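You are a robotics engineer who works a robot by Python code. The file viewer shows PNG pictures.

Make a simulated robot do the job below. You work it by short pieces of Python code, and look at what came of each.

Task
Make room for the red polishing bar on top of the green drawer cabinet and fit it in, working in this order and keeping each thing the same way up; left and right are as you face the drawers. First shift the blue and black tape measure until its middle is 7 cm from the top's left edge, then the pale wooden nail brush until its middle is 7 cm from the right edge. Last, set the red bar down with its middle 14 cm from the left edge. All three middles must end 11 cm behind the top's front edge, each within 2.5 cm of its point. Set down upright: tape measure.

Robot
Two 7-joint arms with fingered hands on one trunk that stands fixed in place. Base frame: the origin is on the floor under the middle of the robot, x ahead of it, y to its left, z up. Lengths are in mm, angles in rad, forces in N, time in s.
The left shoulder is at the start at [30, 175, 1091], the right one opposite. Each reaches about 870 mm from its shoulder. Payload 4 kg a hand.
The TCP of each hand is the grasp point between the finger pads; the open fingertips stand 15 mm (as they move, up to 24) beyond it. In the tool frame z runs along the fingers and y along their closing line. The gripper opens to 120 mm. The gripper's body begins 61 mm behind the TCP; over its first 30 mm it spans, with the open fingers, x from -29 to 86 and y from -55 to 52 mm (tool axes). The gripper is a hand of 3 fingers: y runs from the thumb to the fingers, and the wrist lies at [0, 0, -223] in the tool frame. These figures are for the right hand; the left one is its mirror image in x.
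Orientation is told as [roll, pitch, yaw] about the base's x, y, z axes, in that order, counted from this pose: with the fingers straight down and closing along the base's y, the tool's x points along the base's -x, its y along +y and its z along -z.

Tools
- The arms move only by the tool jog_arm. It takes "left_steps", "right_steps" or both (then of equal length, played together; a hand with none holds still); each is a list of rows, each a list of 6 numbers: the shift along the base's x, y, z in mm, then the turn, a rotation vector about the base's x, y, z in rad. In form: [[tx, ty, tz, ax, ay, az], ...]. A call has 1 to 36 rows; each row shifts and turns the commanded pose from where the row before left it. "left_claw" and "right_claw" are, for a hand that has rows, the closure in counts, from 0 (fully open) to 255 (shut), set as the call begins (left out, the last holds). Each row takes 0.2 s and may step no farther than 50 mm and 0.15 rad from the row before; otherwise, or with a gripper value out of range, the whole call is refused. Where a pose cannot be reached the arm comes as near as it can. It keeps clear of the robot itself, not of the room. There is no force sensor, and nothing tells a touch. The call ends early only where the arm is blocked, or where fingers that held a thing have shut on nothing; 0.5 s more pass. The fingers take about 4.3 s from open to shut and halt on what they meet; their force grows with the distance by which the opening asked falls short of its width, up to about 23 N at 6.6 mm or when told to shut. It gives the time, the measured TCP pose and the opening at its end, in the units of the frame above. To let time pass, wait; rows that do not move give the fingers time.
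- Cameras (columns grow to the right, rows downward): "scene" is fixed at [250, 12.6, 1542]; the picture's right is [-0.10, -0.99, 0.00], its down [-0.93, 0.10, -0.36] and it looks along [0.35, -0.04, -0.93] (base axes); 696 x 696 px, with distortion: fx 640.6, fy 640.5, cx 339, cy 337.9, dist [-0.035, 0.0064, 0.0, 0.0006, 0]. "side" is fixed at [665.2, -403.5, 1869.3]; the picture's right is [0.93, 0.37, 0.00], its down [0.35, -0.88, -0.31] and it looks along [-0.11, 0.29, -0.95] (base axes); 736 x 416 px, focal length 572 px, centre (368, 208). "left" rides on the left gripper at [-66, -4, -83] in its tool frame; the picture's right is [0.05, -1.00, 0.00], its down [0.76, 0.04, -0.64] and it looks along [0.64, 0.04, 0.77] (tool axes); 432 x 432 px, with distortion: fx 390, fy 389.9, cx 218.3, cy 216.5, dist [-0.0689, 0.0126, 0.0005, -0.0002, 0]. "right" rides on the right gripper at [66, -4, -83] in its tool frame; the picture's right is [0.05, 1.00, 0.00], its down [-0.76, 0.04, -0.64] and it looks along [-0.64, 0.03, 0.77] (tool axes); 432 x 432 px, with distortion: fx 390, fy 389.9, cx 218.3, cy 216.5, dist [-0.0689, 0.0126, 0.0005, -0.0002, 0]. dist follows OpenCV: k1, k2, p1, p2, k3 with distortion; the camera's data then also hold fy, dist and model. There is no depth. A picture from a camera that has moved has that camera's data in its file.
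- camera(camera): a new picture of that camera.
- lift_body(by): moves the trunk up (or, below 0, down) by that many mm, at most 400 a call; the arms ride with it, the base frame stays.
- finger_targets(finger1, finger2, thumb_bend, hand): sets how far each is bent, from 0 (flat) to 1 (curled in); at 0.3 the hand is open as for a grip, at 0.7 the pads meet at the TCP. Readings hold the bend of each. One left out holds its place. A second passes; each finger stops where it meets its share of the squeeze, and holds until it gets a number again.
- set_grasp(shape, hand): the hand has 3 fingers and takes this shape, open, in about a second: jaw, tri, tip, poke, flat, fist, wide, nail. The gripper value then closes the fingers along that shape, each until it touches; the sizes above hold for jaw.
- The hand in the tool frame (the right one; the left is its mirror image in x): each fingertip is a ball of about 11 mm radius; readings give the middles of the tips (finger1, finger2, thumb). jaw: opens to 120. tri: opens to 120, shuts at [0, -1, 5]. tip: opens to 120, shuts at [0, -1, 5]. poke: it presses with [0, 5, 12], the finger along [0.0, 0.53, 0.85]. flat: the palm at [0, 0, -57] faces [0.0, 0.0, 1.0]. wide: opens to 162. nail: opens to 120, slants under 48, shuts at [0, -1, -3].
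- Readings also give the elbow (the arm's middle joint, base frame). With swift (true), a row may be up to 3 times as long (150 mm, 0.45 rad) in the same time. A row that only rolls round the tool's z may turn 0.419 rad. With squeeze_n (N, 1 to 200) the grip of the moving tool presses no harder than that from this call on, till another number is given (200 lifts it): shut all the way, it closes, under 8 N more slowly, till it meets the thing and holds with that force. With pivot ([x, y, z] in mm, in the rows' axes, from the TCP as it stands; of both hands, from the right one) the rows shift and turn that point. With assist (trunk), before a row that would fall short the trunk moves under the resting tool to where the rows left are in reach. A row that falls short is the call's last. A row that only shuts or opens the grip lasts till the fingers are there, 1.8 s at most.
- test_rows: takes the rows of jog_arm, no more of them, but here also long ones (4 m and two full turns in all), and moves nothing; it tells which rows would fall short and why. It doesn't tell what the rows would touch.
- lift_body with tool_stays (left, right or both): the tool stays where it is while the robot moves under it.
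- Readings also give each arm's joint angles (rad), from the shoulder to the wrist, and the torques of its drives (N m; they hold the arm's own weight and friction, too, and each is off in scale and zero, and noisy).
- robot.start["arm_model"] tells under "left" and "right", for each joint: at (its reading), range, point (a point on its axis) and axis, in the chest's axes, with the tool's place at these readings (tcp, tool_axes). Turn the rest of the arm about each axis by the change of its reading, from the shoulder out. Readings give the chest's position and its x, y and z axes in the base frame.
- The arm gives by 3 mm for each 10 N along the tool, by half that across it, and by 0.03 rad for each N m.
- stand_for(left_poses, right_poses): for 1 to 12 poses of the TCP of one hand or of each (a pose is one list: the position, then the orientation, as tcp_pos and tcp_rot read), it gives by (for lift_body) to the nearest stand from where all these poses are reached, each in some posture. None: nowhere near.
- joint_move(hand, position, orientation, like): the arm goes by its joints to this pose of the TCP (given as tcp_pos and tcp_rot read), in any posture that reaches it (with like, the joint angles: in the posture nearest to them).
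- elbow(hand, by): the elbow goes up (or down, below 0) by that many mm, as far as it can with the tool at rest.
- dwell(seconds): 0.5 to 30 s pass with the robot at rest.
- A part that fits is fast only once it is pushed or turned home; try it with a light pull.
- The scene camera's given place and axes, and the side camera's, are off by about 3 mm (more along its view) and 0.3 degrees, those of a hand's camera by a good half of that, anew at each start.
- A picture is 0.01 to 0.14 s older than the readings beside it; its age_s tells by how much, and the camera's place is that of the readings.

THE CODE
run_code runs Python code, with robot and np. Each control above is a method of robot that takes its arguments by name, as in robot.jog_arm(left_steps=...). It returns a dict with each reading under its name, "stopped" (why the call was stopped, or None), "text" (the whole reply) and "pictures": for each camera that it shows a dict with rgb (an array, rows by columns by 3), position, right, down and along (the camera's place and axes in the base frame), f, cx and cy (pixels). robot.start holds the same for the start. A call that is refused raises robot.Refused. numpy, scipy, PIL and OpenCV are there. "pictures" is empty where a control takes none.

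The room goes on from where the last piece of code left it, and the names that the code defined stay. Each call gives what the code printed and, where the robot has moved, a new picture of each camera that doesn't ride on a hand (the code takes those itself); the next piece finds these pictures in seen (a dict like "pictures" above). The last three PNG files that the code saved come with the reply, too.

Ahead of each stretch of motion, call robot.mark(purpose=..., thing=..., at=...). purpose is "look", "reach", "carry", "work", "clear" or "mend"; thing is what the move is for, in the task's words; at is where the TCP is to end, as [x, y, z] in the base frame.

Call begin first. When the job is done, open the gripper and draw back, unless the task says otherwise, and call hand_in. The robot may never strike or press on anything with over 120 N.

Request:
begin()

```text
The code runs in /workdir/runs/start0.
time: 0.0
left_tcp_pos: [562.6, 186.5, 927.8]
left_tcp_rot: [-0.001, 0.001, 0.0]
left_width: 119.6
left_shape: jaw
left_bend: [0.3, 0.3, 0.3]
left_fingertips: [[-15.3, 71.6, 5.3], [14.5, 71.3, 5.0], [-0.3, -71.6, 3.6]]
left_joint angles: [-0.143, 0.798, -0.204, 1.403, -0.25, 0.965, 1.714]
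left_joint torques: [-5.22, -16.47, 1.26, -5.0, 0.09, -0.09, 0.03]
left_elbow: [289.4, 215.6, 1294.8]
right_tcp_pos: [397.8, -204.6, 895.6]
right_tcp_rot: [0.0, 0.0, 0.001]
right_width: 119.9
right_shape: jaw
right_bend: [0.3, 0.3, 0.3]
right_fingertips: [[14.8, 69.5, 5.0], [-14.8, 70.6, 5.7], [0.8, -72.5, 2.7]]
right_joint angles: [0.152, 0.463, 0.12, 2.145, -0.71, 0.646, -1.018]
right_joint torques: [-5.36, -11.71, 2.94, -5.23, -0.12, -0.29, 0.0]
right_elbow: [208.3, -294.8, 1347.9]
trunk travel left (down, up): [-153.0, 387.0]
chest position: [0.2, -1.1, 1089.9]
chest axes: [[1.0, -0.0004, -0.0004], [0.0004, 1.0, 0.0], [0.0004, 0.0, 1.0]]
at 0 s; pictures: scene, side
```

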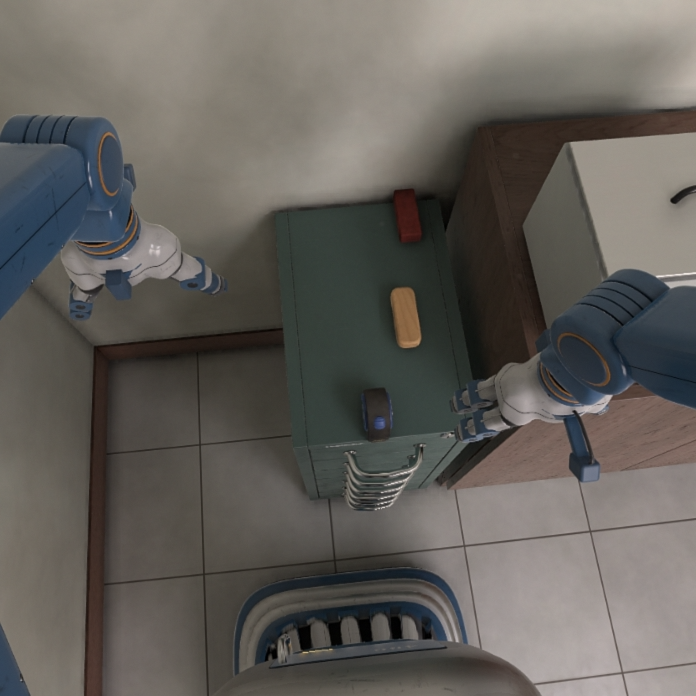

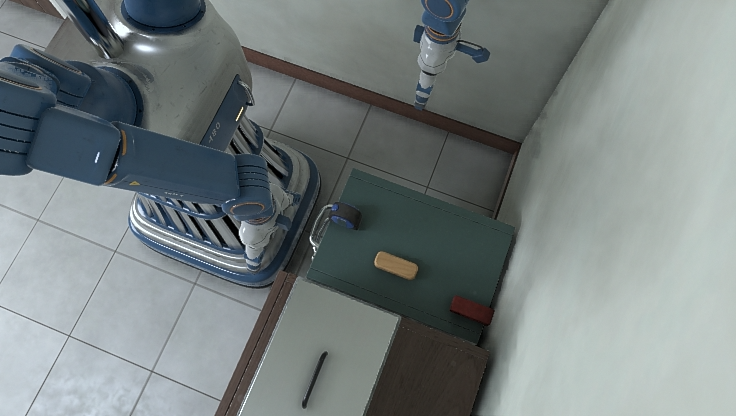

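```python
from PIL import Image
import cv2
S=robot.start
print(S.keys())
for k,v in S['pictures'].items():
    print(k,{a:b for a,b in v.items() if a!='rgb'})
print(S['arm_model'])
def crop(p,box,s,name):
    im=Image.fromarray(np.asarray(p['rgb']).astype(np.uint8)).crop(box)
    im=im.resize((im.width*s,im.height*s),Image.BICUBIC); im.save(name)
sc=S['pictures']['scene']; sd=S['pictures']['side']
crop(sc,(260,170,500,480),4,'a.png')
crop(sd,(290,155,530,365),5,'b.png')
```

```text
dict_keys(['stopped', 'text', 'time', 'left_tcp_pos', 'left_tcp_rot', 'left_width', 'left_shape', 'left_bend', 'left_fingertips', 'left_joint angles', 'left_joint torques', 'left_elbow', 'right_tcp_pos', 'right_tcp_rot', 'right_width', 'right_shape', 'right_bend', 'right_fingertips', 'right_joint angles', 'right_joint torques', 'right_elbow', 'trunk travel left (down, up)', 'chest position', 'chest axes', 'pictures', 'arm_model'])
scene {'position': array([ 250. ,   12.6, 1542. ]), 'right': array([-0.1029, -0.9947,  0.    ]), 'down': array([-0.9293,  0.0962, -0.3565]), 'along': array([ 0.3546, -0.0367, -0.9343]), 'f': 640.6, 'cx': 339.0, 'cy': 337.9, 'fy': 640.5, 'dist': array([-0.035 ,  0.0064,  0.    ,  0.0006,  0.    ]), 'model': 'radial', 'age_s': 0.05}
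right {'position': array([ 330.9, -207.3,  978.6]), 'right': array([-0.0522,  0.9987,  0.0012]), 'down': array([0.7652, 0.0392, 0.6426]), 'along': array([ 0.6417,  0.0345, -0.7661]), 'f': 390.0, 'cx': 218.3, 'cy': 216.5, 'fy': 389.9, 'dist': array([-0.0689,  0.0126,  0.0005, -0.0002,  0.    ]), 'model': 'radial', 'age_s': 0.036}
left {'position': array([ 628.6,  184.3, 1010.2]), 'right': array([-0.0559, -0.9984, -0.0011]), 'down': array([-0.7638,  0.0421,  0.644 ]), 'along': array([-0.6431,  0.0369, -0.7649]), 'f': 390.0, 'cx': 218.3, 'cy': 216.5, 'fy': 389.9, 'dist': array([-0.0689,  0.0126,  0.0005, -0.0002,  0.    ]), 'model': 'radial', 'age_s': 0.031}
side {'position': array([ 665.2, -403.5, 1869.3]), 'right': array([0.9304, 0.3666, 0.    ]), 'down': array([ 0.3483, -0.8838, -0.3124]), 'along': array([-0.1145,  0.2907, -0.9499]), 'f': 571.5, 'cx': 368.0, 'cy': 208.0, 'age_s': 0.024}
{'left': {'at': [-0.14242, 0.79831, -0.20385, 1.40237, -0.24958, 0.96569, 1.71356], 'range': [[-2.25147, 2.25147], [-1.46608, 2.05949], [-2.56563, 2.56563], [0.03491, 2.56563], [-2.86234, 2.86234], [-2.00713, 2.00713], [-3.00197, 3.00197]], 'point': [[29.6, 120.1, -150.1], [29.5, 175.0, 0.2], [100.3, 189.4, 69.2], [290.8, 217.7, 205.1], [391.7, 212.1, 177.9], [561.8, 187.6, 59.2], [561.9, 187.6, -10.8]], 'axis': [[-0.0004, 0.3429, 0.9394], [0.1421, 0.9299, -0.3394], [-0.7087, -0.1438, -0.6908], [-0.0007, 0.9792, -0.2031], [-0.8143, 0.1173, 0.5684], [0.1427, 0.9898, 0.0001], [-0.0005, -0.0001, 1.0]], 'slides': [False, False, False, False, False, False, False], 'tcp': [562.0, 187.6, -163.4], 'tool_axes': [[-1.0, 0.0004, -0.0005], [0.0004, 1.0, 0.0001], [0.0005, 0.0001, -1.0]]}, 'right': {'at': [0.15254, 0.46338, 0.11973, 2.14536, -0.71, 0.64542, -1.01788], 'range': [[-2.25147, 2.25147], [-1.46608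, 2.05949], [-2.56563, 2.56563], [0.03491, 2.56563], [-2.86234, 2.86234], [-2.00713, 2.00713], [-3.00197, 3.00197]], 'point': [[29.6, -120.1, -150.1], [29.5, -175.0, 0.2], [73.6, -212.0, 81.8], [208.7, -293.4, 257.0], [290.0, -270.9, 194.9], [397.0, -204.9, 28.1], [397.0, -204.9, -41.9]], 'axis': [[0.0004, 0.3429, -0.9394], [0.1518, 0.9285, 0.339], [0.4414, -0.3705, 0.8172], [0.0451, 0.9188, 0.3922], [0.5124, 0.3157, -0.7986], [-0.5248, 0.8512, -0.0002], [0.0004, 0.0, -1.0]], 'slides': [False, False, False, False, False, False, False], 'tcp': [397.1, -204.9, -194.5], 'tool_axes': [[-1.0, 0.0004, -0.0004], [0.0004, 1.0, 0.0], [0.0004, 0.0, -1.0]]}}
at 0 s; pictures: a.png, b.png
```

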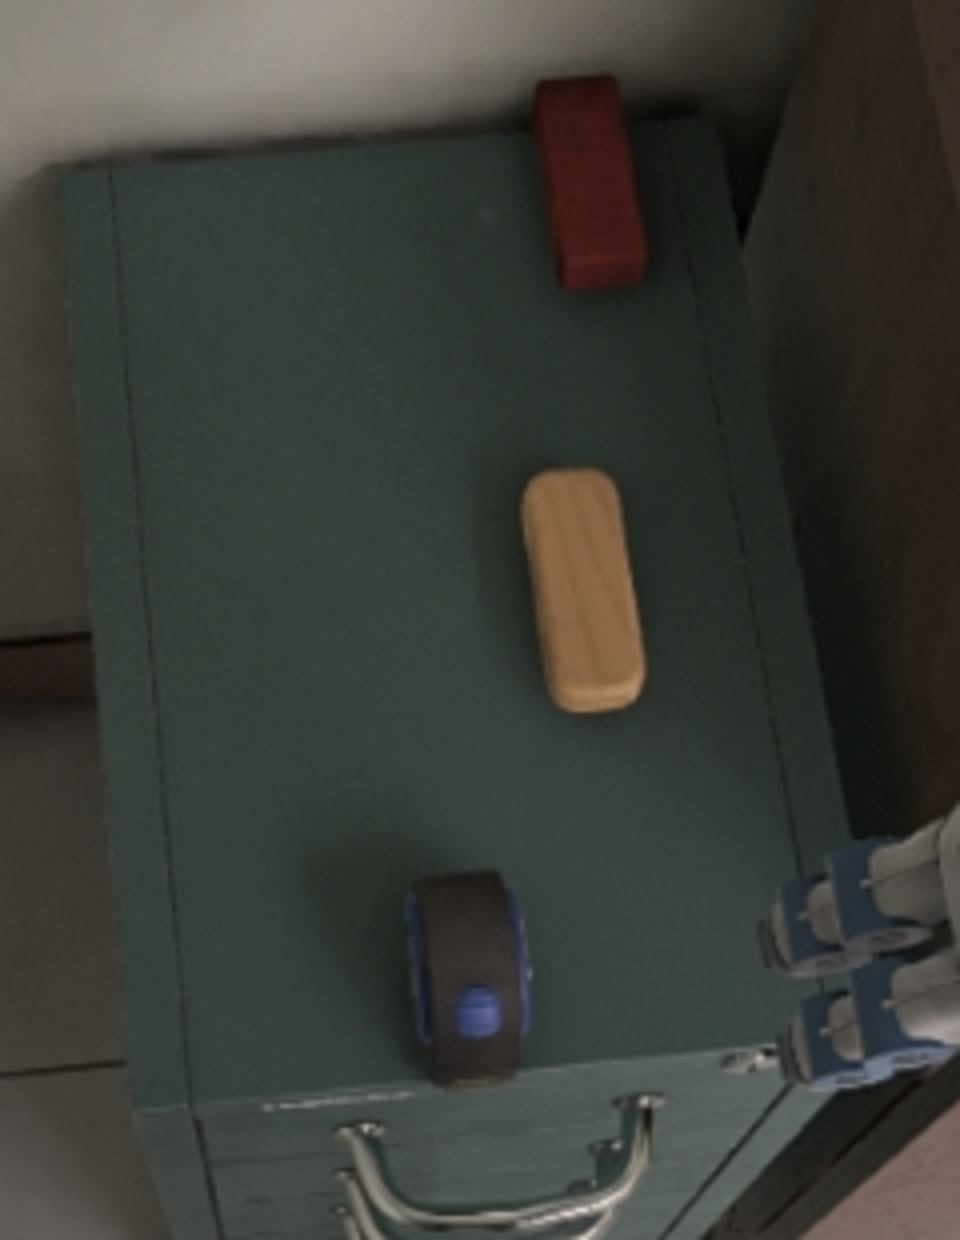

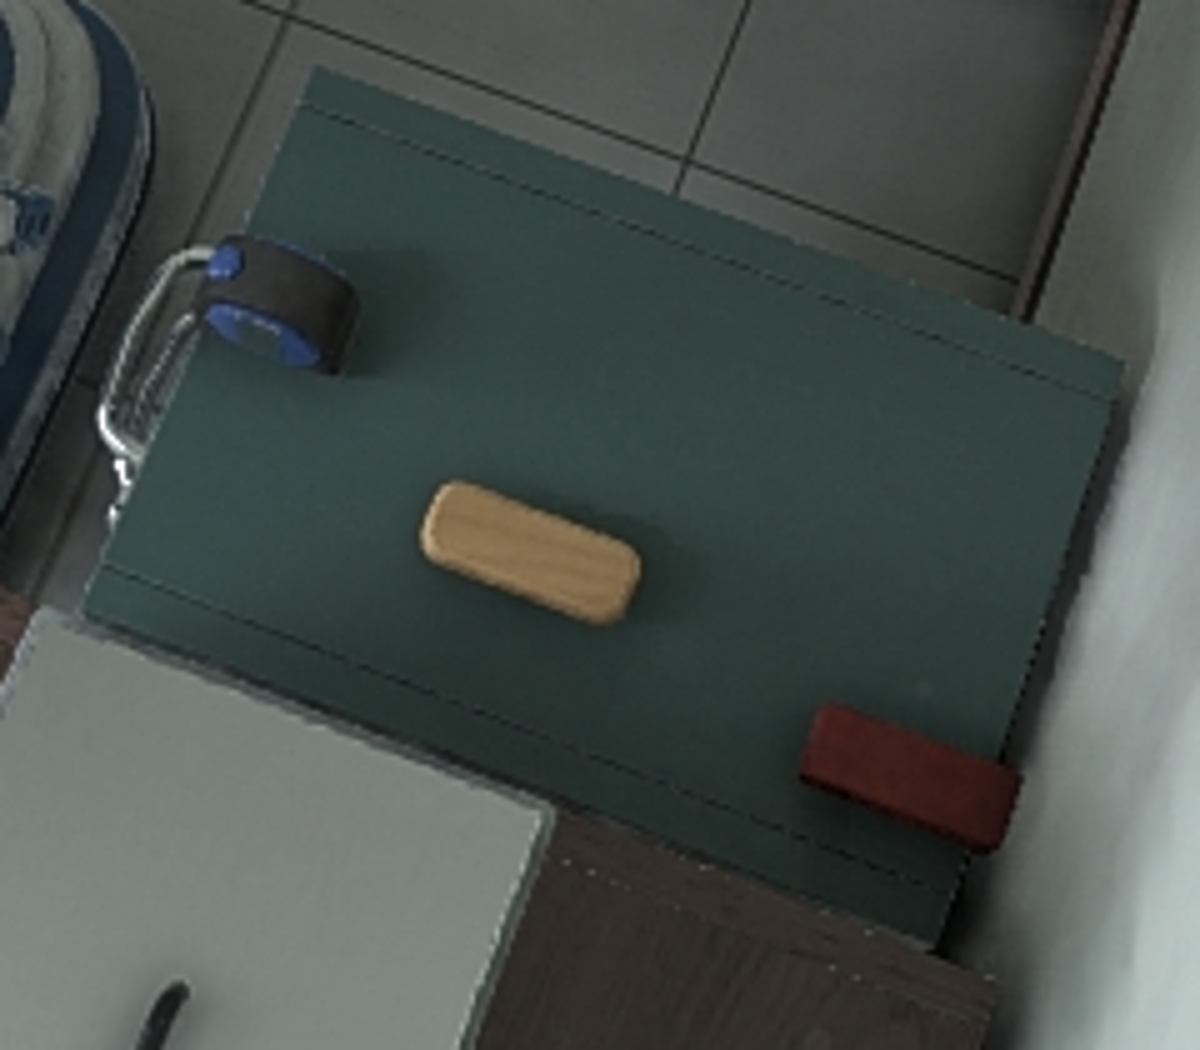

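```python
def ray(p,u,v):
    f=p['f']; fy=p.get('fy',f)
    if 'dist' in p and p['dist'] is not None:
        K=np.array([[f,0,p['cx']],[0,fy,p['cy']],[0,0,1]])
        x,y=cv2.undistortPoints(np.array([[[u,v]]],float),K,np.array(p['dist'],float)).ravel()
    else:
        x,y=(u-p['cx'])/f,(v-p['cy'])/fy
    d=x*np.array(p['right'])+y*np.array(p['down'])+np.array(p['along'])
    return np.array(p['position'],float),d/np.linalg.norm(d)
def proj(p,P):
    P=np.atleast_2d(P)-np.array(p['position'])
    R=np.array([p['right'],p['down'],p['along']])
    Q=P@R.T
    K=np.array([[p['f'],0,p['cx']],[0,p.get('fy',p['f']),p['cy']],[0,0,1]],float)
    d=np.array(p.get('dist',np.zeros(5)),float)
    return cv2.projectPoints(Q.astype(float),np.zeros(3),np.zeros(3),K,d)[0].reshape(-1,2)
def tri(*obs):
    A=np.zeros((3,3));b=np.zeros(3);rs=[]
    for p,u,v in obs:
        o,d=ray(p,u,v);M=np.eye(3)-np.outer(d,d);A+=M;b+=M@o;rs.append((o,M))
    P=np.linalg.solve(A,b)
    return P.round(1),[round(float(np.linalg.norm(M@(P-o))),1) for o,M in rs]
def onz(p,u,v,z):
    o,d=ray(p,u,v);return (o+d*(z-o[2])/d[2]).round(1)
a=lambda x,y:(sc,260+(x+.5)/4-.5,170+(y+.5)/4-.5)
b=lambda x,y:(sd,290+(x+.5)/5-.5,155+(y+.5)/5-.5)
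print('FL',tri(a(133,1109),b(316,66)))
print('BL',tri(a(62,173),b(1127,362)))
print('BR',tri(a(714,117),b(934,950)))
print('FL seam',tri(a(190,1104),b(300,103)))
print('BL seam',tri(a(110,171),b(1117,402)))
print('BR seam',tri(a(667,121),b(950,897)))
print('bar top BL',tri(a(538,82),b(1022,772)))
print('bar top BR',tri(a(613,75),b(995,850)))
print('bar top FL',tri(a(562,258),b(826,701)))
print('bar top FR',tri(a(645,252),b(800,775)))
print('brush c',tri(a(584,578),b(531,550)))
print('tape button',tri(a(478,1010),b(226,262)))
print('white corner',tri((sc,567,143),b(553,812)))
print('brown corner',tri((sc,481,125),b(997,978)))
for k in('left','right'):
    Image.fromarray(S['pictures'][k]['rgb']).resize((864,864),Image.BICUBIC).save(k+'.png')
```

```text
FL (array([442. ,  61.8, 608.3]), [1.2, 1.2])
BL (array([843.2,  62. , 606.4]), [2.4, 2.4])
BR (array([ 844.5, -219.6,  601. ]), [0.7, 0.7])
FL seam (array([441.8,  41.1, 608.8]), [1.6, 1.6])
BL seam (array([844.5,  42.4, 603.5]), [3.1, 3.1])
BR seam (array([ 842.6, -197.3,  605.5]), [1.9, 1.9])
bar top BL (array([ 851.1, -140.3,  631.3]), [2.4, 2.4])
bar top BR (array([ 852.1, -174. ,  628. ]), [0.6, 0.6])
bar top FL (array([ 764.1, -140.3,  632.5]), [0.1, 0.1])
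bar top FR (array([ 764.1, -174.5,  631.3]), [0.1, 0.1])
brush c (array([ 621. , -127.4,  640.5]), [1.0, 1.0])
tape button (array([451.1, -63. , 672.5]), [1.3, 1.3])
white corner (array([ 667.8, -278. ,  971.9]), [2.0, 2.0])
brown corner (array([ 839.8, -251. ,  796.3]), [3.1, 3.1])
at 0 s; pictures: left.png, right.png
```

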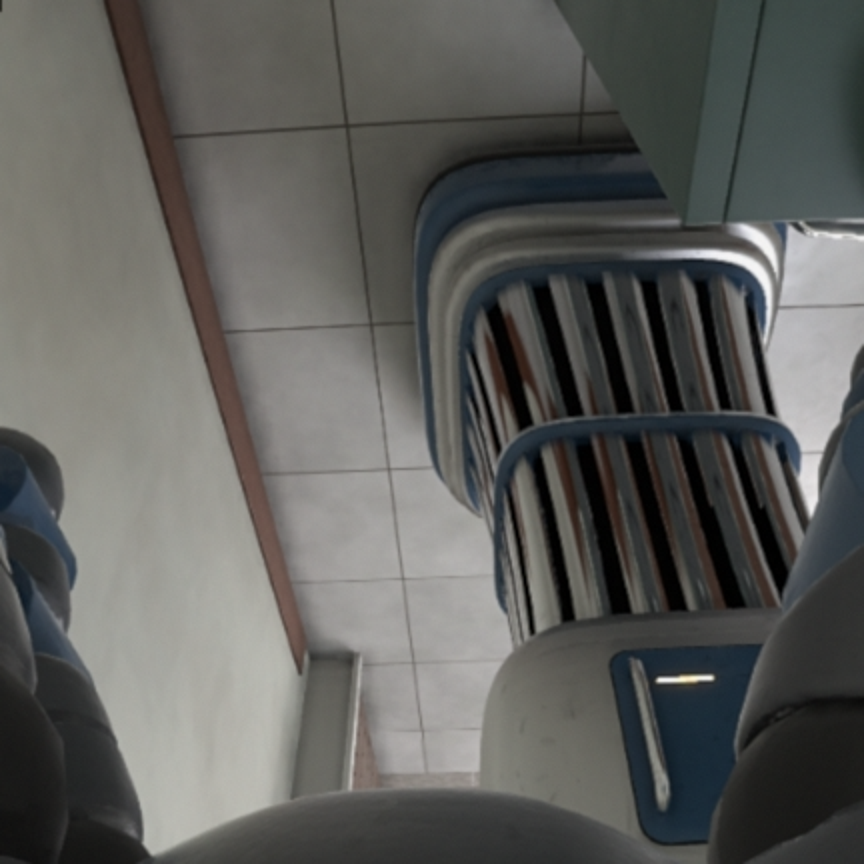

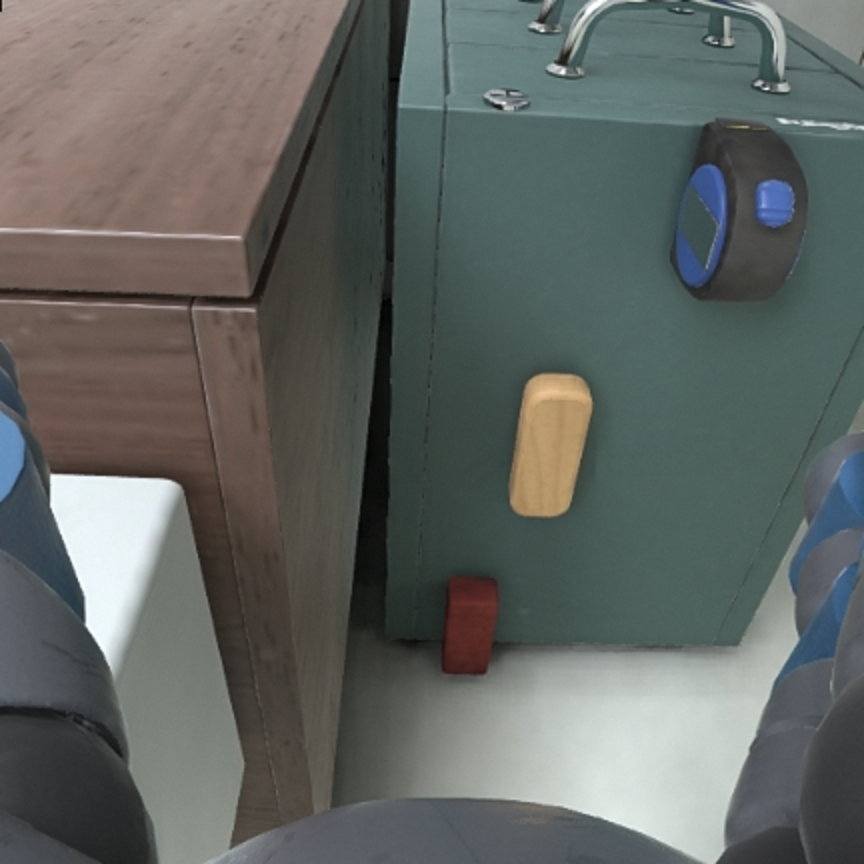

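```python
rc=S['pictures']['right']; lc=S['pictures']['left']
c=lambda x,y:(rc,(x+.5)/2-.5,(y+.5)/2-.5)
l=lambda x,y:(lc,(x+.5)/2-.5,(y+.5)/2-.5)
print('FL',tri(a(133,1109),b(316,66),l(686,224)))
print('FL seam',tri(a(190,1104),b(300,103),l(725,222)))
print('BL',tri(a(62,173),b(1127,362),c(740,645)))
print('BR',tri(a(714,117),b(934,950),c(386,637)))
print('FR',tri(b(80,612),c(398,106)))
print('FR seam',tri(b(103,566),c(446,109)))
print('brush c',tri(a(584,578),b(531,550),c(551,452)))
print('button',tri(a(478,1010),b(226,262),c(775,203)))
print('bar BL',tri(a(538,82),b(1022,772),c(488,673)))
print('bar BR',tri(a(613,75),b(995,850),c(443,672)))
print('white front top', tri(b(40,607),c(182,482)))
print('white back top', tri((sc,567,143),b(553,812),c(244,765)))
print('brown at 796', onz(*c(247,237),796),onz(*c(255,300),796),onz(*c(315,800),796))
print('wall base', onz(sc,200,352,0),onz(sc,110,362,0),onz(*b(1010,312),0),onz(*b(1115,5),0))
crop(rc,(320,45,420,165),8,'a.png')
crop(rc,(200,170,320,350),6,'b.png')
crop(sc,(340,370,420,460),10,'c.png')
```

```text
FL (array([440.9,  60.2, 616.3]), [1.4, 3.1, 2.0])
FL seam (array([441. ,  39.5, 616.7]), [1.8, 3.2, 1.7])
BL (array([840.5,  60.8, 615.6]), [4.2, 2.8, 2.4])
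BR (array([ 841.4, -219.5,  613.7]), [5.0, 2.2, 3.4])
FR (array([ 443.6, -219.5,  610.5]), [0.6, 0.6])
FR seam (array([ 444.4, -196.8,  609.2]), [0.0, 0.0])
brush c (array([ 620.8, -127.2,  643.7]), [1.7, 1.0, 1.1])
button (array([451.4, -63. , 677.5]), [2.4, 1.4, 1.5])
bar BL (array([ 848.8, -140.6,  639.9]), [4.4, 2.5, 2.3])
bar BR (array([ 849.2, -174.5,  639.1]), [4.4, 1.9, 3.0])
white front top (array([ 468. , -260.2,  839.4]), [3.5, 3.5])
white back top (array([ 683.8, -283.9,  858.6]), [63.1, 27.2, 50.3])
brown at 796 [ 421.2 -250.7  796. ] [ 439.6 -250.3  796. ] [ 734.5 -249.3  796. ]
wall base [833.4 310.    0. ] [829.9 540.3   0. ] [845.7 293.6   0. ] [845.7 539.    0. ]
at 0 s; pictures: a.png, b.png, c.png
```

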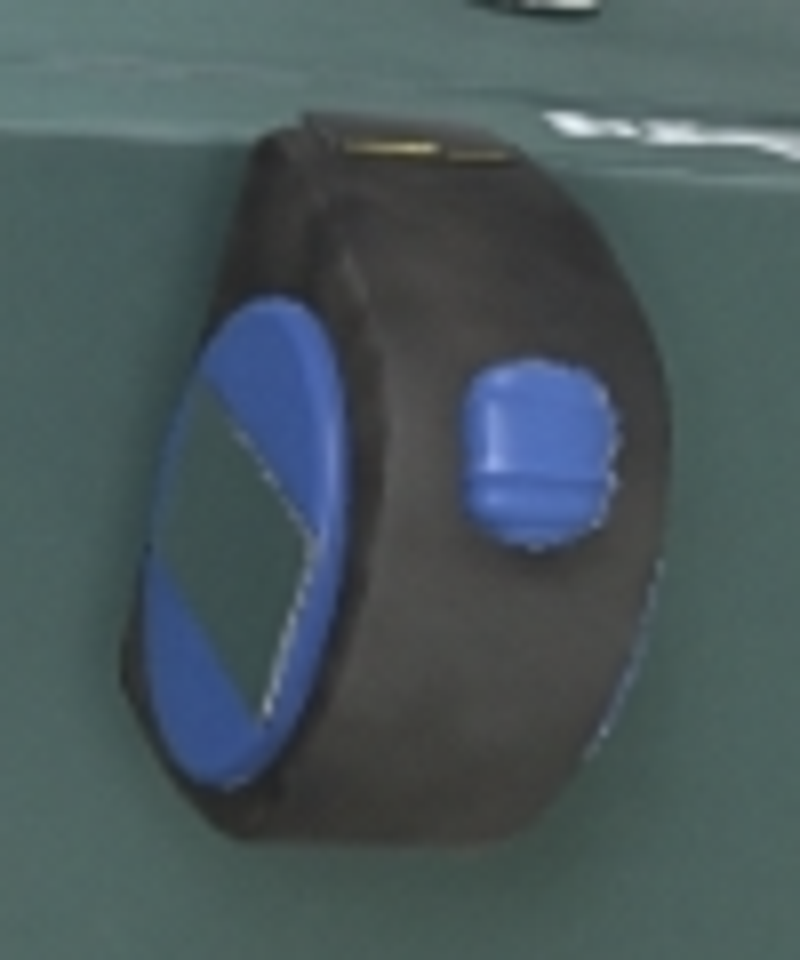

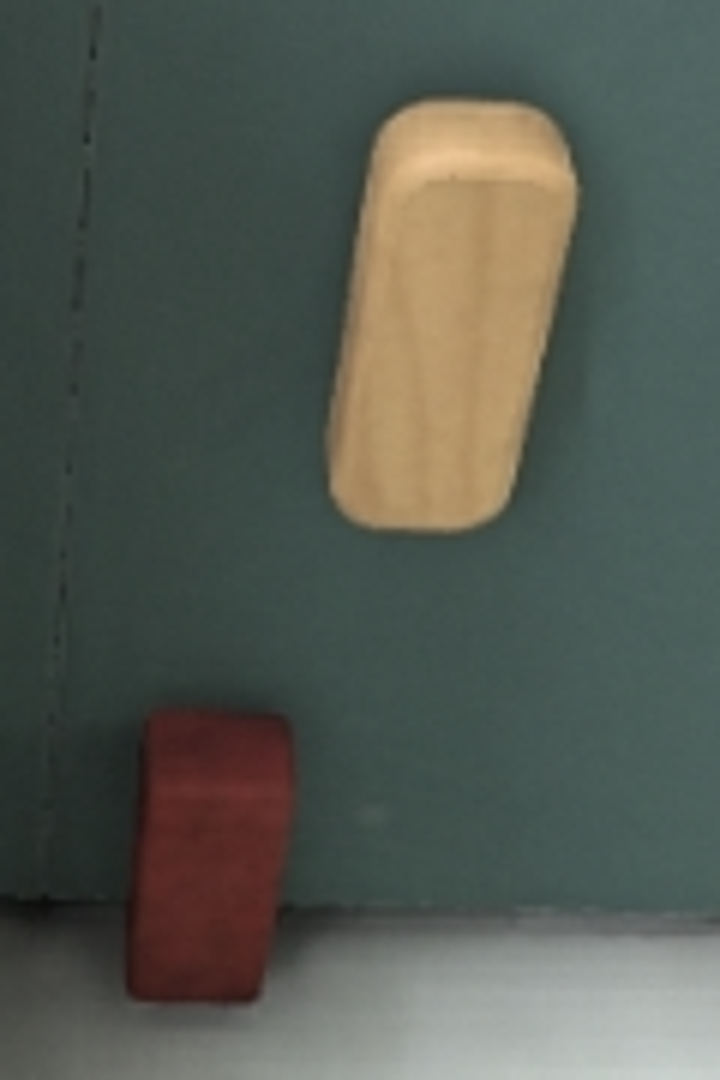

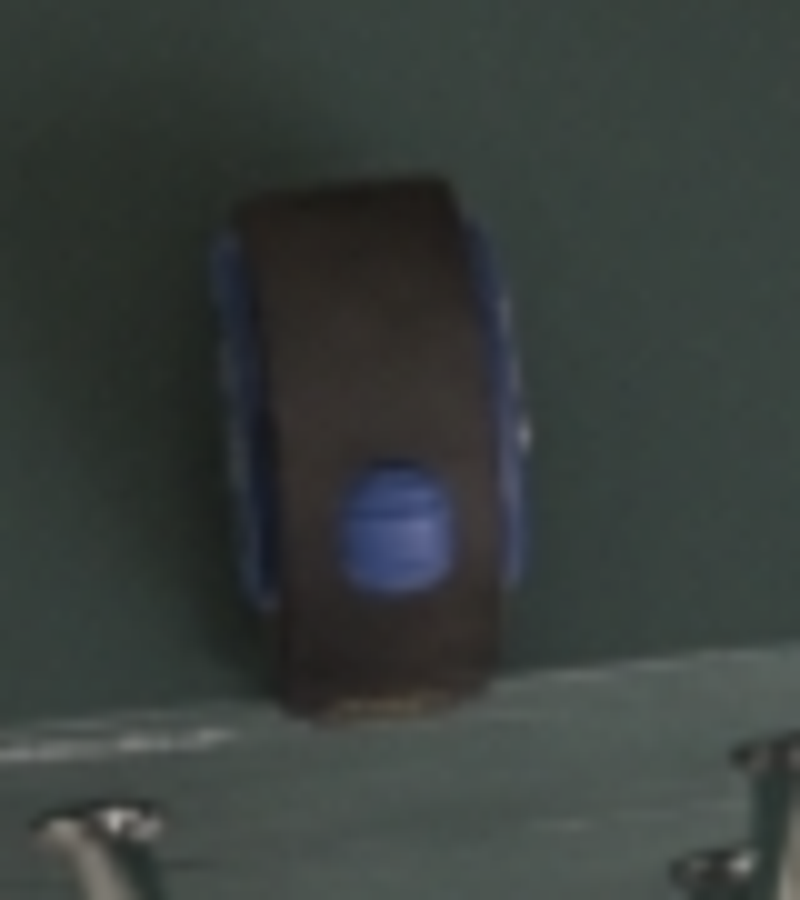

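```python
from scipy.spatial.transform import Rotation as Rot
ta=lambda x,y:(rc,320+(x+.5)/8-.5,45+(y+.5)/8-.5)
tc=lambda x,y:(sc,340+(x+.5)/10-.5,370+(y+.5)/10-.5)
tb=lambda x,y:(rc,200+(x+.5)/6-.5,170+(y+.5)/6-.5)
print('yellow',tri(ta(428,151),tc(388,708)))
print('button',tri(ta(540,455),tc(397,530)))
print('tape bottom right rear',onz(*ta(120,670),613),'front',onz(*ta(255,145),613))
print('disc R centre',tri(ta(240,545),b(260,337)))
for q in[(215,245),(250,600),(490,230),(525,585)]: print(onz(*tc(*q),648))
for q in[(235,200),(445,178)]: print(onz(*tc(*q),660))
print('bar front bottom',onz(*tb(150,708),613),onz(*tb(290,715),613))
for z in(636,640,644): print(z,'bar front top',onz(*tb(218,790),z),onz(*tb(195,1003),z),onz(*a(603,255),z),onz(*a(575,78),z))
print('wrist L',proj(sc,[562.6,186.5,1151]),proj(sc,[562.6-7,186.5-50,1151]))
print('white',onz(*b(40,607),972),onz(*c(182,482),796),onz(*c(244,765),796))
def pose(G,th):
    t=np.radians(th);return [G[0]-12*np.sin(t),G[1],G[2]+12*np.cos(t),0,-t,0]
for th in(25,30,35,40,45):
    for gx in(780,790,800,806):
        try:r=robot.stand_for(right_poses=[pose((gx,-157,626+15*np.sin(np.radians(th))),th)]);print(th,gx,r['text'][:150])
        except robot.Refused as e:print(th,gx,e)
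```

```text
yellow (array([435.1, -63.5, 631.9]), [1.9, 1.9])
button (array([449.1, -63.7, 682.1]), [1.8, 1.8])
tape bottom right rear [511.6 -76.6 613. ] front [443.6 -76.5 613. ]
disc R centre (array([475.7, -82.1, 653. ]), [1.1, 1.1])
[499.6 -45.3 648. ]
[447.3 -44.2 648. ]
[497.7 -85.1 648. ]
[445.4 -83.3 648. ]
[502.6 -48.1 660. ]
[502.7 -78.4 660. ]
bar front bottom [ 770.9 -174.7  613. ] [ 771.8 -140.7  613. ]
636 bar front top [ 772.2 -159.   636. ] [ 861.3 -157.6  636. ] [ 761.9 -156.3  636. ] [ 846.6 -156.9  636. ]
640 bar front top [ 767.  -159.5  640. ] [ 855.1 -158.2  640. ] [ 759.6 -155.6  640. ] [ 843.9 -156.1  640. ]
644 bar front top [ 761.8 -160.1  644. ] [ 848.9 -158.8  644. ] [ 757.4 -154.9  644. ] [ 841.3 -155.4  644. ]
wrist L [[ 62.04582761 156.44311131]] [[129.2735501  157.97515232]]
white [ 494.6 -275.9  972. ] [ 508.6 -280.7  796. ] [ 698.9 -281.9  796. ]
25 780 by: None
25 790 by: None
25 800 by: None
25 806 by: None
30 780 by: None
30 790 by: None
30 800 by: None
30 806 by: None
35 780 by: None
35 790 by: None
35 800 by: None
35 806 by: None
40 780 by: None
40 790 by: None
40 800 by: None
40 806 by: None
45 780 by: None
45 790 by: None
45 800 by: None
45 806 by: None
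at 0 s; pictures: scene, side
```

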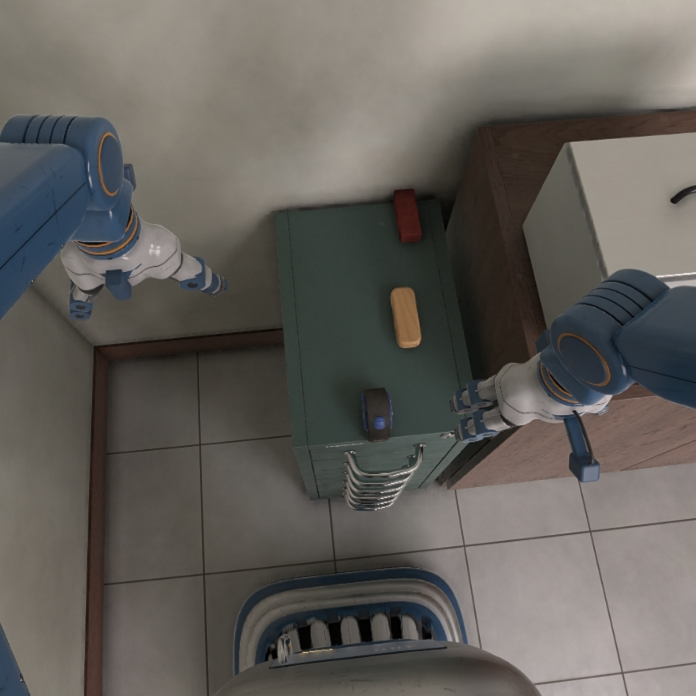

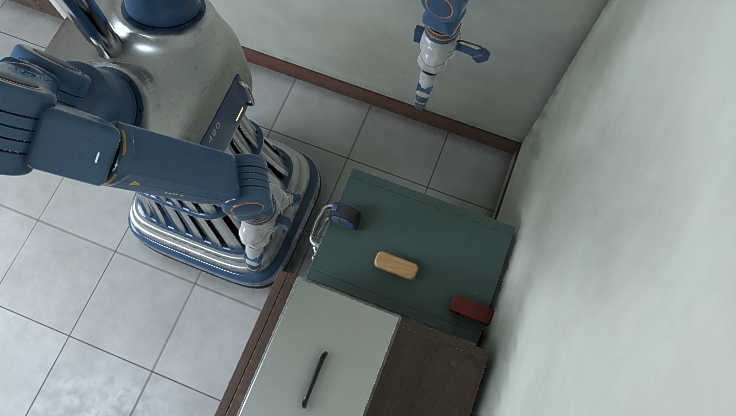

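```python
from scipy.optimize import least_squares
AM=S['arm_model']
def fk(q,h='right'):
    m=AM[h];R=np.eye(3);t=np.zeros(3);pts=[]
    for i in range(7):
        p=np.array(m['point'][i]);ax=np.array(m['axis'][i]);ax/=np.linalg.norm(ax)
        pts.append(R@p+t)
        Ri=Rot.from_rotvec(ax*(q[i]-m['at'][i])).as_matrix()
        t=R@(p-Ri@p)+t;R=R@Ri
    return R@np.array(m['tcp'])+t,R@np.array(m['tool_axes']).T,np.array(pts)
q0=np.array(AM['right']['at'])
for e in(0.035,0.2,0.3,0.4,0.5,0.6,0.8,1.0):
    q=q0.copy();q[3]=e;P=fk(q)[2];print(e,np.linalg.norm(P[5]-P[1]).round(1))
for th in(45,50,55,60,70):
    for gx in(760,780,800):
        r=robot.stand_for(right_poses=[pose((gx,-157,626+15*np.sin(np.radians(th))),th)]);print(th,gx,r['text'][:150])
for P in([475,-63,662,0,0,0],[552,-5,662,0,0,0],[621,-127,645,0,0,0],[552,-150,645,0,0,0]):
    print(P,robot.stand_for(right_poses=[P])['text'])
p0=np.array(S['right_tcp_pos'])
for th in(35,45):
    P=pose((790,-157,635),th)
    print(robot.test_rows(right_steps=[list(np.array(P[:3])+[0,0,153]-p0)+[0,P[4],0]])['text'])
    print(robot.test_rows(right_steps=[list(np.array(P[:3])-p0)+[0,P[4],0]])['text'])
```

```text
0.035 641.2
0.2 644.1
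0.3 643.7
0.4 641.6
0.5 638.0
0.6 632.8
0.8 617.7
1.0 596.4
45 760 by: -100.0
45 780 by: None
45 800 by: None
50 760 by: -100.0
50 780 by: -100.0
50 800 by: None
55 760 by: -100.0
55 780 by: -100.0
55 800 by: None
60 760 by: -100.0
60 780 by: -100.0
60 800 by: None
70 760 by: -100.0
70 780 by: -100.0
70 800 by: None
[475, -63, 662, 0, 0, 0] by: 0.0
[552, -5, 662, 0, 0, 0] by: -100.0
[621, -127, 645, 0, 0, 0] by: -100.0
[552, -150, 645, 0, 0, 0] by: -100.0
every row is in reach
right fingertips at the last pose, as now bent (base frame): [[773.0, -87.0, 786.0], [798.0, -87.0, 803.0], [784.0, -229.0, 796.0]]
right hand would fall short: row 1 (row 1: the arm is stretched; short by 42.0 mm and 0.052 rad; the last pose is in reach with the trunk moved by -150.0 mm; with assist the robot looks for a place from which the rows are in reach)
right fingertips at the last pose, as now bent (base frame): [[773.0, -87.0, 633.0], [798.0, -87.0, 650.0], [784.0, -229.0, 643.0]]
every row is in reach
right fingertips at the last pose, as now bent (base frame): [[774.0, -87.0, 783.0], [795.0, -87.0, 804.0], [783.0, -229.0, 795.0]]
right hand would fall short: row 1 (row 1: the arm is stretched; short by 20.0 mm and 0.035 rad; the last pose is in reach with the trunk moved by -50.0 mm; with assist the robot looks for a place from which the rows are in reach)
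right fingertips at the last pose, as now bent (base frame): [[774.0, -87.0, 630.0], [795.0, -87.0, 651.0], [783.0, -229.0, 642.0]]
at 0 s; pictures: scene, side
```

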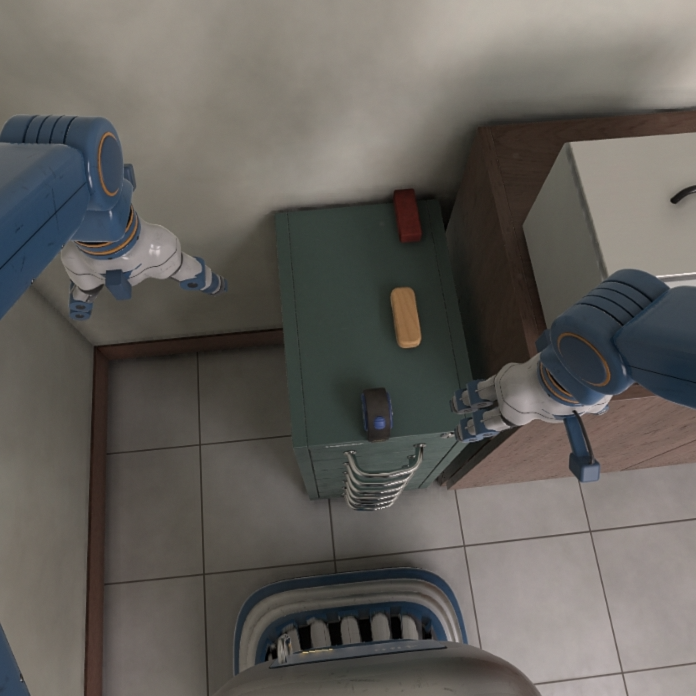

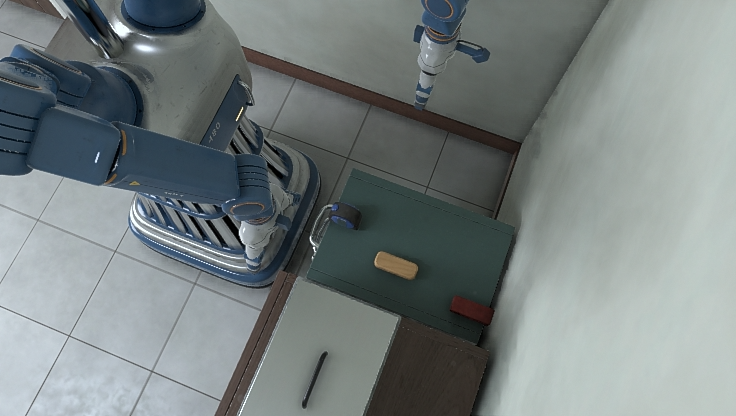

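```python
cur={'p':np.array(S['right_tcp_pos'],float),'R':Rot.from_euler('xyz',S['right_tcp_rot'])}
def upd(r):
    cur['p']=np.array(r['right_tcp_pos'],float);cur['R']=Rot.from_euler('xyz',r['right_tcp_rot']);cur['r']=r
    print({k:r[k] for k in('stopped','time','right_tcp_pos','right_tcp_rot','right_width','right_fingertips','right_joint angles','right_elbow','chest position')})
def plan(wps,rot=None,step=30,rnd=25,n=None,rspan=(0,1)):
    P=[cur['p']]+[np.array(w,float) for w in wps]
    pts=[P[0]]
    for i in range(1,len(P)-1):
        u=P[i-1]-P[i];v=P[i+1]-P[i]
        d=min(rnd,np.linalg.norm(u)*.5,np.linalg.norm(v)*.5)
        A=P[i]+u/np.linalg.norm(u)*d;B=P[i]+v/np.linalg.norm(v)*d
        for t in np.linspace(0,1,12): pts.append((1-t)**2*A+2*t*(1-t)*P[i]+t*t*B)
    pts.append(P[-1]);pts=np.array(pts)
    s=np.r_[0,np.cumsum(np.linalg.norm(np.diff(pts,axis=0),axis=1))]
    rv=np.zeros(3) if rot is None else (Rot.from_euler('xyz',rot)*cur['R'].inv()).as_rotvec()
    if n is None: n=max(2,int(np.ceil(1.35*s[-1]/step)),int(np.ceil(1.35*np.linalg.norm(rv)/.12/(rspan[1]-rspan[0]))))
    t=np.linspace(0,1,n+1);e=.3*t+.7*(3*t*t-2*t**3)
    X=np.array([np.interp(e*s[-1],s,pts[:,k]) for k in range(3)]).T
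    er=np.clip((e-rspan[0])/(rspan[1]-rspan[0]),0,1)
    return np.c_[np.diff(X,axis=0),np.diff(er)[:,None]*rv].tolist()
def go(wps,rot=None,claw=None,sq=None,**k):
    kw={}
    if claw is not None: kw['right_claw']=claw
    if sq is not None: kw['squeeze_n']=sq
    r=robot.jog_arm(right_steps=plan(wps,rot,**k),**kw);upd(r);return r
def snap(name,fn=None,s=2):
    p=robot.camera(camera=name)['pictures'][name]
    if fn: 
        im=Image.fromarray(p['rgb']);im.resize((im.width*s,im.height*s),Image.BICUBIC).save(fn)
    return p
robot.mark(purpose='reach',thing='blue and black tape measure',at=[476,-63,662])
r=go([[476,-63,893]],rot=[0,0,0],claw=95,step=35)
h1=snap('right','a.png')
r=robot.lift_body(by=-150);upd(r);print(r['text'])
h2=snap('right','b.png')
```

```text
{'stopped': None, 'time': 1.8, 'right_tcp_pos': [474.2, -62.7, 893.2], 'right_tcp_rot': [-0.001, 0.001, -0.001], 'right_width': 75.8, 'right_fingertips': [[14.9, 48.6, 4.8], [-14.3, 47.6, 4.2], [0.3, -49.2, 4.7]], 'right_joint angles': [-0.117, 0.764, 0.178, 1.778, -0.656, 0.819, -0.81], 'right_elbow': [281.6, -215.7, 1305.4], 'chest position': [0.3, -0.9, 1089.9]}
{'stopped': None, 'time': 4.2, 'right_tcp_pos': [475.1, -63.2, 744.2], 'right_tcp_rot': [0.0, 0.0, 0.001], 'right_width': 75.7, 'right_fingertips': [[14.9, 48.6, 4.8], [-14.3, 47.6, 4.2], [0.3, -49.8, 4.8]], 'right_joint angles': [-0.117, 0.764, 0.182, 1.778, -0.66, 0.817, -0.808], 'right_elbow': [280.9, -214.4, 1155.2], 'chest position': [0.0, 0.6, 939.9]}
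time: 4.2
left_tcp_pos: [564.0, 186.9, 776.9]
left_tcp_rot: [-0.001, 0.001, -0.002]
left_width: 119.6
left_shape: jaw
left_bend: [0.3, 0.3, 0.3]
left_fingertips: [[-15.3, 71.6, 5.3], [14.5, 71.3, 5.0], [-0.3, -71.6, 3.6]]
left_joint angles: [-0.141, 0.798, -0.202, 1.403, -0.251, 0.967, 1.716]
left_joint torques: [-4.76, -16.18, 1.09, -4.77, 0.1, -0.2, 0.04]
left_elbow: [289.7, 220.1, 1145.0]
right_tcp_pos: [475.1, -63.2, 744.2]
right_tcp_rot: [0.0, 0.0, 0.001]
right_width: 75.7
right_shape: jaw
right_bend: [0.45, 0.45, 0.44]
right_fingertips: [[14.9, 48.6, 4.8], [-14.3, 47.6, 4.2], [0.3, -49.8, 4.8]]
right_joint angles: [-0.117, 0.764, 0.182, 1.778, -0.66, 0.817, -0.808]
right_joint torques: [-6.46, -13.99, 3.42, -6.07, -0.25, -0.31, 0.03]
right_elbow: [280.9, -214.4, 1155.2]
trunk travel left (down, up): [-3.0, 537.0]
chest position: [0.0, 0.6, 939.9]
chest axes: [[1.0, -0.0003, -0.0005], [0.0003, 1.0, 0.0], [0.0005, 0.0, 1.0]]
at 4 s; pictures: scene, side, a.png, b.png
```

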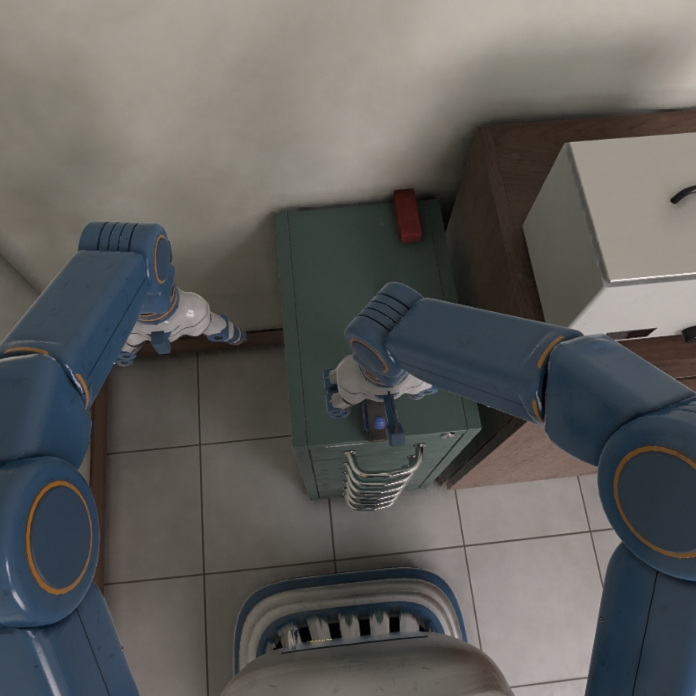

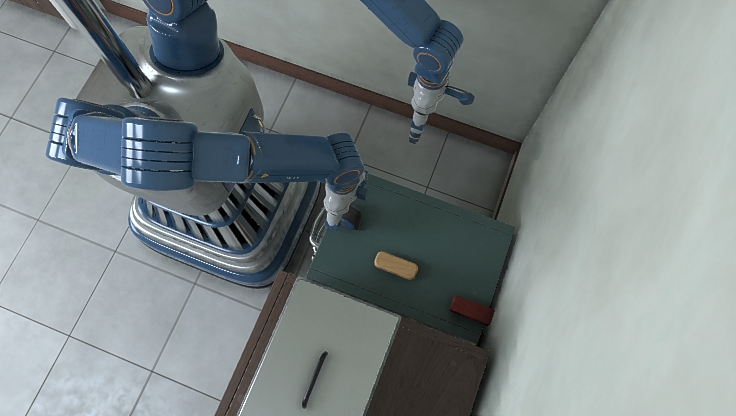

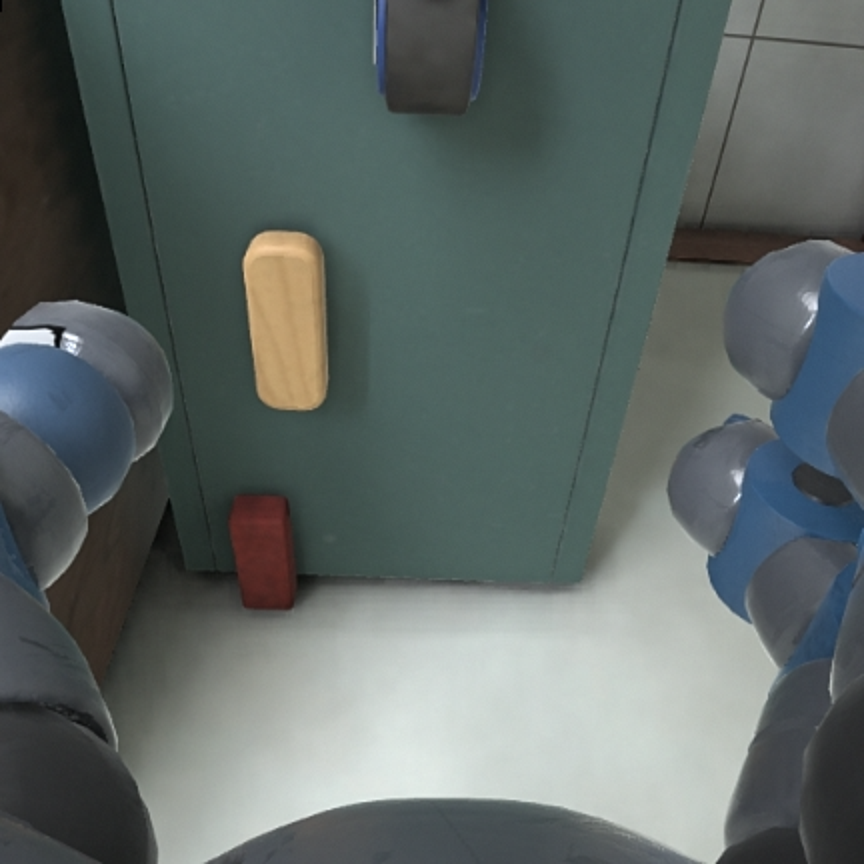

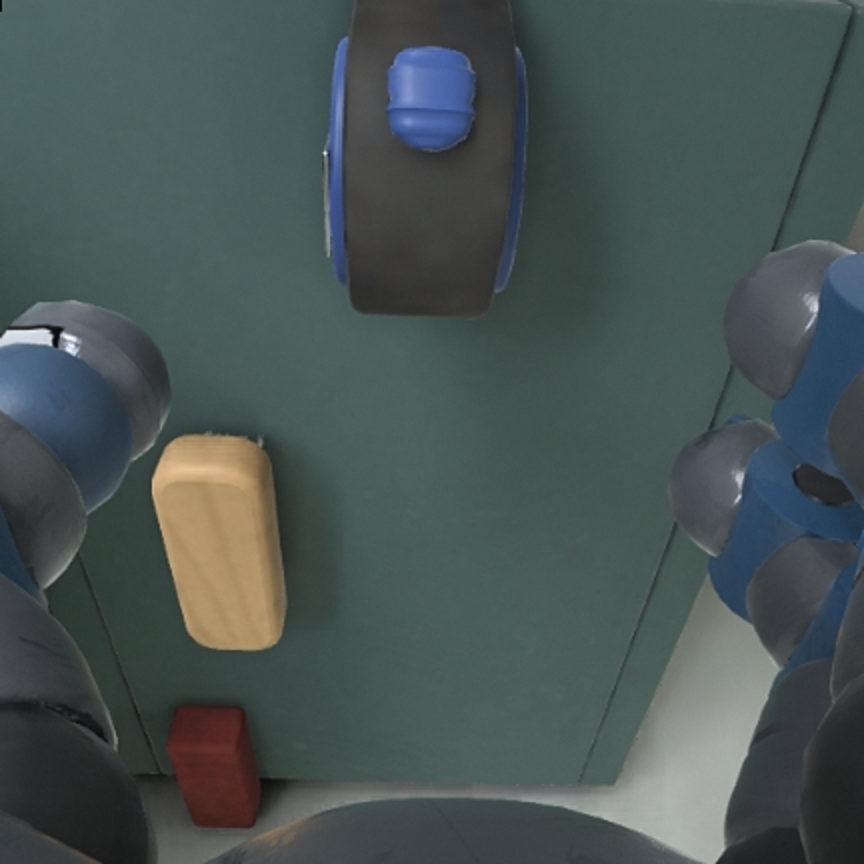

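```python
H=lambda p:(lambda x,y:(p,(x+.5)/2-.5,(y+.5)/2-.5))
d=H(h1);e=H(h2)
feats={
'FL':[a(133,1109),b(316,66),l(686,224)],
'FLs':[a(190,1104),b(300,103),l(725,222),e(853,6)],
'BL':[a(62,173),b(1127,362),c(740,645),d(581,583),e(615,785)],
'BLs':[a(110,171),b(1117,402),c(714,644),d(551,582),e(579,784)],
'BR':[a(714,117),b(934,950),c(386,637),d(186,570)],
'BRs':[a(667,121),b(950,897),c(415,638),d(216,571),e(160,774)],
'FR':[b(80,612),c(398,106),(sc,481.5,427.5)],
'FRs':[b(103,566),c(446,109)],
'spot':[a(487,213),b(925,687),c(524,611),d(329,539)],
'button':[a(478,1010),b(226,262),c(775,203),e(431,98)],
'brush':[a(584,578),b(531,550),c(551,458),d(288,333),e(222,570)],
'barBL':[a(538,82),b(1022,772),c(488,673),d(294,609),e(255,827)],
'barBR':[a(613,75),b(995,850),c(443,672),d(243,608),e(195,826)],
'barFL':[a(562,258),b(826,701),c(497,602),d(289,515),e(240,750)],
'barFR':[a(645,252),b(800,775),c(446,601),d(231,514),e(168,748)],
'barbFL':[a(564,291),c(497,578),d(288,496),e(246,708)],
'barbFR':[a(642,284),c(449,576),d(234,495),e(177,706)],
}
ontop=['FL','FLs','BL','BLs','BR','BRs','FR','FRs','spot']
def grp(p):
    pos=np.array(p['position'])
    if p['f']>600:return 0
    if p['f']>500:return 1
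    return 2 if p['along'][0]>0 else 3
def adj(p,x):
    g=grp(p);v=x[6*g:6*g+6];R=np.array([p['right'],p['down'],p['along']])
    R2=Rot.from_rotvec(v[3:]).as_matrix()@R
    q=dict(p);q['position']=np.array(p['position'])+v[:3]@R;q['right'],q['down'],q['along']=R2;return q
def BA():
    names=list(feats)
    x0=np.r_[np.zeros(24),613,np.concatenate([tri(*feats[n])[0] for n in names])]
    sig=np.r_[[3,3,5,.005,.005,.005]*2,[1.7,1.7,2.5,.003,.003,.003]*2]
    def res(x):
        out=list(x[:24]/sig)
        for i,n in enumerate(names):
            P=x[25+3*i:28+3*i]
            for p,u,v in feats[n]: out+=list((proj(adj(p,x),P)[0]-[u,v])/.7)
            if n in ontop: out.append((P[2]-x[24])/.3)
        return np.array(out)
    s=least_squares(res,x0,loss='soft_l1',x_scale=np.r_[sig,np.ones(len(x0)-24)])
    C=np.linalg.inv(s.jac.T@s.jac)
    print('z0',s.x[24],np.sqrt(C[24,24]),'rms',np.sqrt(np.mean(s.fun**2)));print(s.x[:24].reshape(4,6).round(4))
    for i,n in enumerate(names):print(n,s.x[25+3*i:28+3*i].round(1))
    return s.x
X=BA()
A=lambda o:(adj(o[0],X),o[1],o[2])
for q in[(345,40),(338,285),(520,48),(503,292),(325,200),(527,150)]:print(q,onz(*A(e(*q)),649))
```

```text
z0 619.2365255924615 2.013863911844946 rms 0.7725187725243655
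[[-1.4260e-01  1.7220e-01 -6.1097e+00 -3.7000e-03  2.0000e-04 -1.7000e-03]
 [ 1.2090e-01 -8.4470e-01  1.5800e-02 -1.6000e-03  1.7000e-03 -1.7000e-03]
 [-3.4860e-01 -2.5460e-01  5.1350e-01 -3.0000e-04 -3.1000e-03 -5.1000e-03]
 [-6.1500e-02 -3.1740e-01 -1.6230e-01 -4.0000e-04  1.0000e-04  1.0000e-04]]
FL [441.1  61.  619.3]
FLs [440.9  39.7 619.2]
BL [839.7  60.7 619.3]
BLs [839.3  39.7 619.2]
BR [ 838.8 -218.9  619.2]
BRs [ 838.5 -197.4  619.3]
FR [ 440.9 -217.6  619.2]
FRs [ 441.3 -195.7  619.2]
spot [ 801.3 -116.2  619.3]
button [450.7 -63.1 682.8]
brush [ 618.8 -127.   652. ]
barBL [ 847.3 -140.8  643.4]
barBR [ 847.3 -174.4  643.7]
barFL [ 762.1 -139.7  642. ]
barFR [ 761.8 -173.9  642.4]
barbFL [ 760.7 -140.8  621.4]
barbFR [ 760.9 -174.7  621.4]
(345, 40) [449.6 -81.3 649. ]
(338, 285) [508.4 -84.3 649. ]
(520, 48) [449.3 -44.3 649. ]
(503, 292) [508.4 -41.8 649. ]
(325, 200) [485.6 -86.7 649. ]
(527, 150) [471.2 -40.2 649. ]
at 4 s; pictures: none, as the robot has not moved
```

```python
robot.mark(purpose='reach',thing='blue and black tape measure',at=[476,-63,663])
r=go([[476,-63,663]],rot=[0,0,0],step=22)
r=robot.jog_arm(right_steps=[[0]*6],right_claw=255,squeeze_n=16);upd(r)
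h3=snap('right','a.png')
```

```text
{'stopped': None, 'time': 5.9, 'right_tcp_pos': [475.2, -62.0, 661.5], 'right_tcp_rot': [0.004, -0.001, 0.0], 'right_width': 75.7, 'right_fingertips': [[14.9, 48.6, 4.8], [-15.8, 46.6, 6.6], [0.3, -49.8, 4.8]], 'right_joint angles': [-0.112, 0.93, 0.103, 1.766, -0.744, 0.649, -0.75], 'right_elbow': [316.5, -198.7, 1112.6], 'chest position': [-0.3, 0.7, 939.6]}
{'stopped': None, 'time': 9.0, 'right_tcp_pos': [475.3, -62.1, 661.6], 'right_tcp_rot': [0.001, 0.002, 0.001], 'right_width': 0.0, 'right_fingertips': [[14.5, 5.4, 6.1], [-14.8, 6.5, 5.3], [-0.6, -9.1, 2.3]], 'right_joint angles': [-0.115, 0.932, 0.101, 1.765, -0.744, 0.654, -0.749], 'right_elbow': [316.7, -201.0, 1114.8], 'chest position': [0.0, 0.6, 939.8]}
at 9 s; pictures: scene, side, a.png
```

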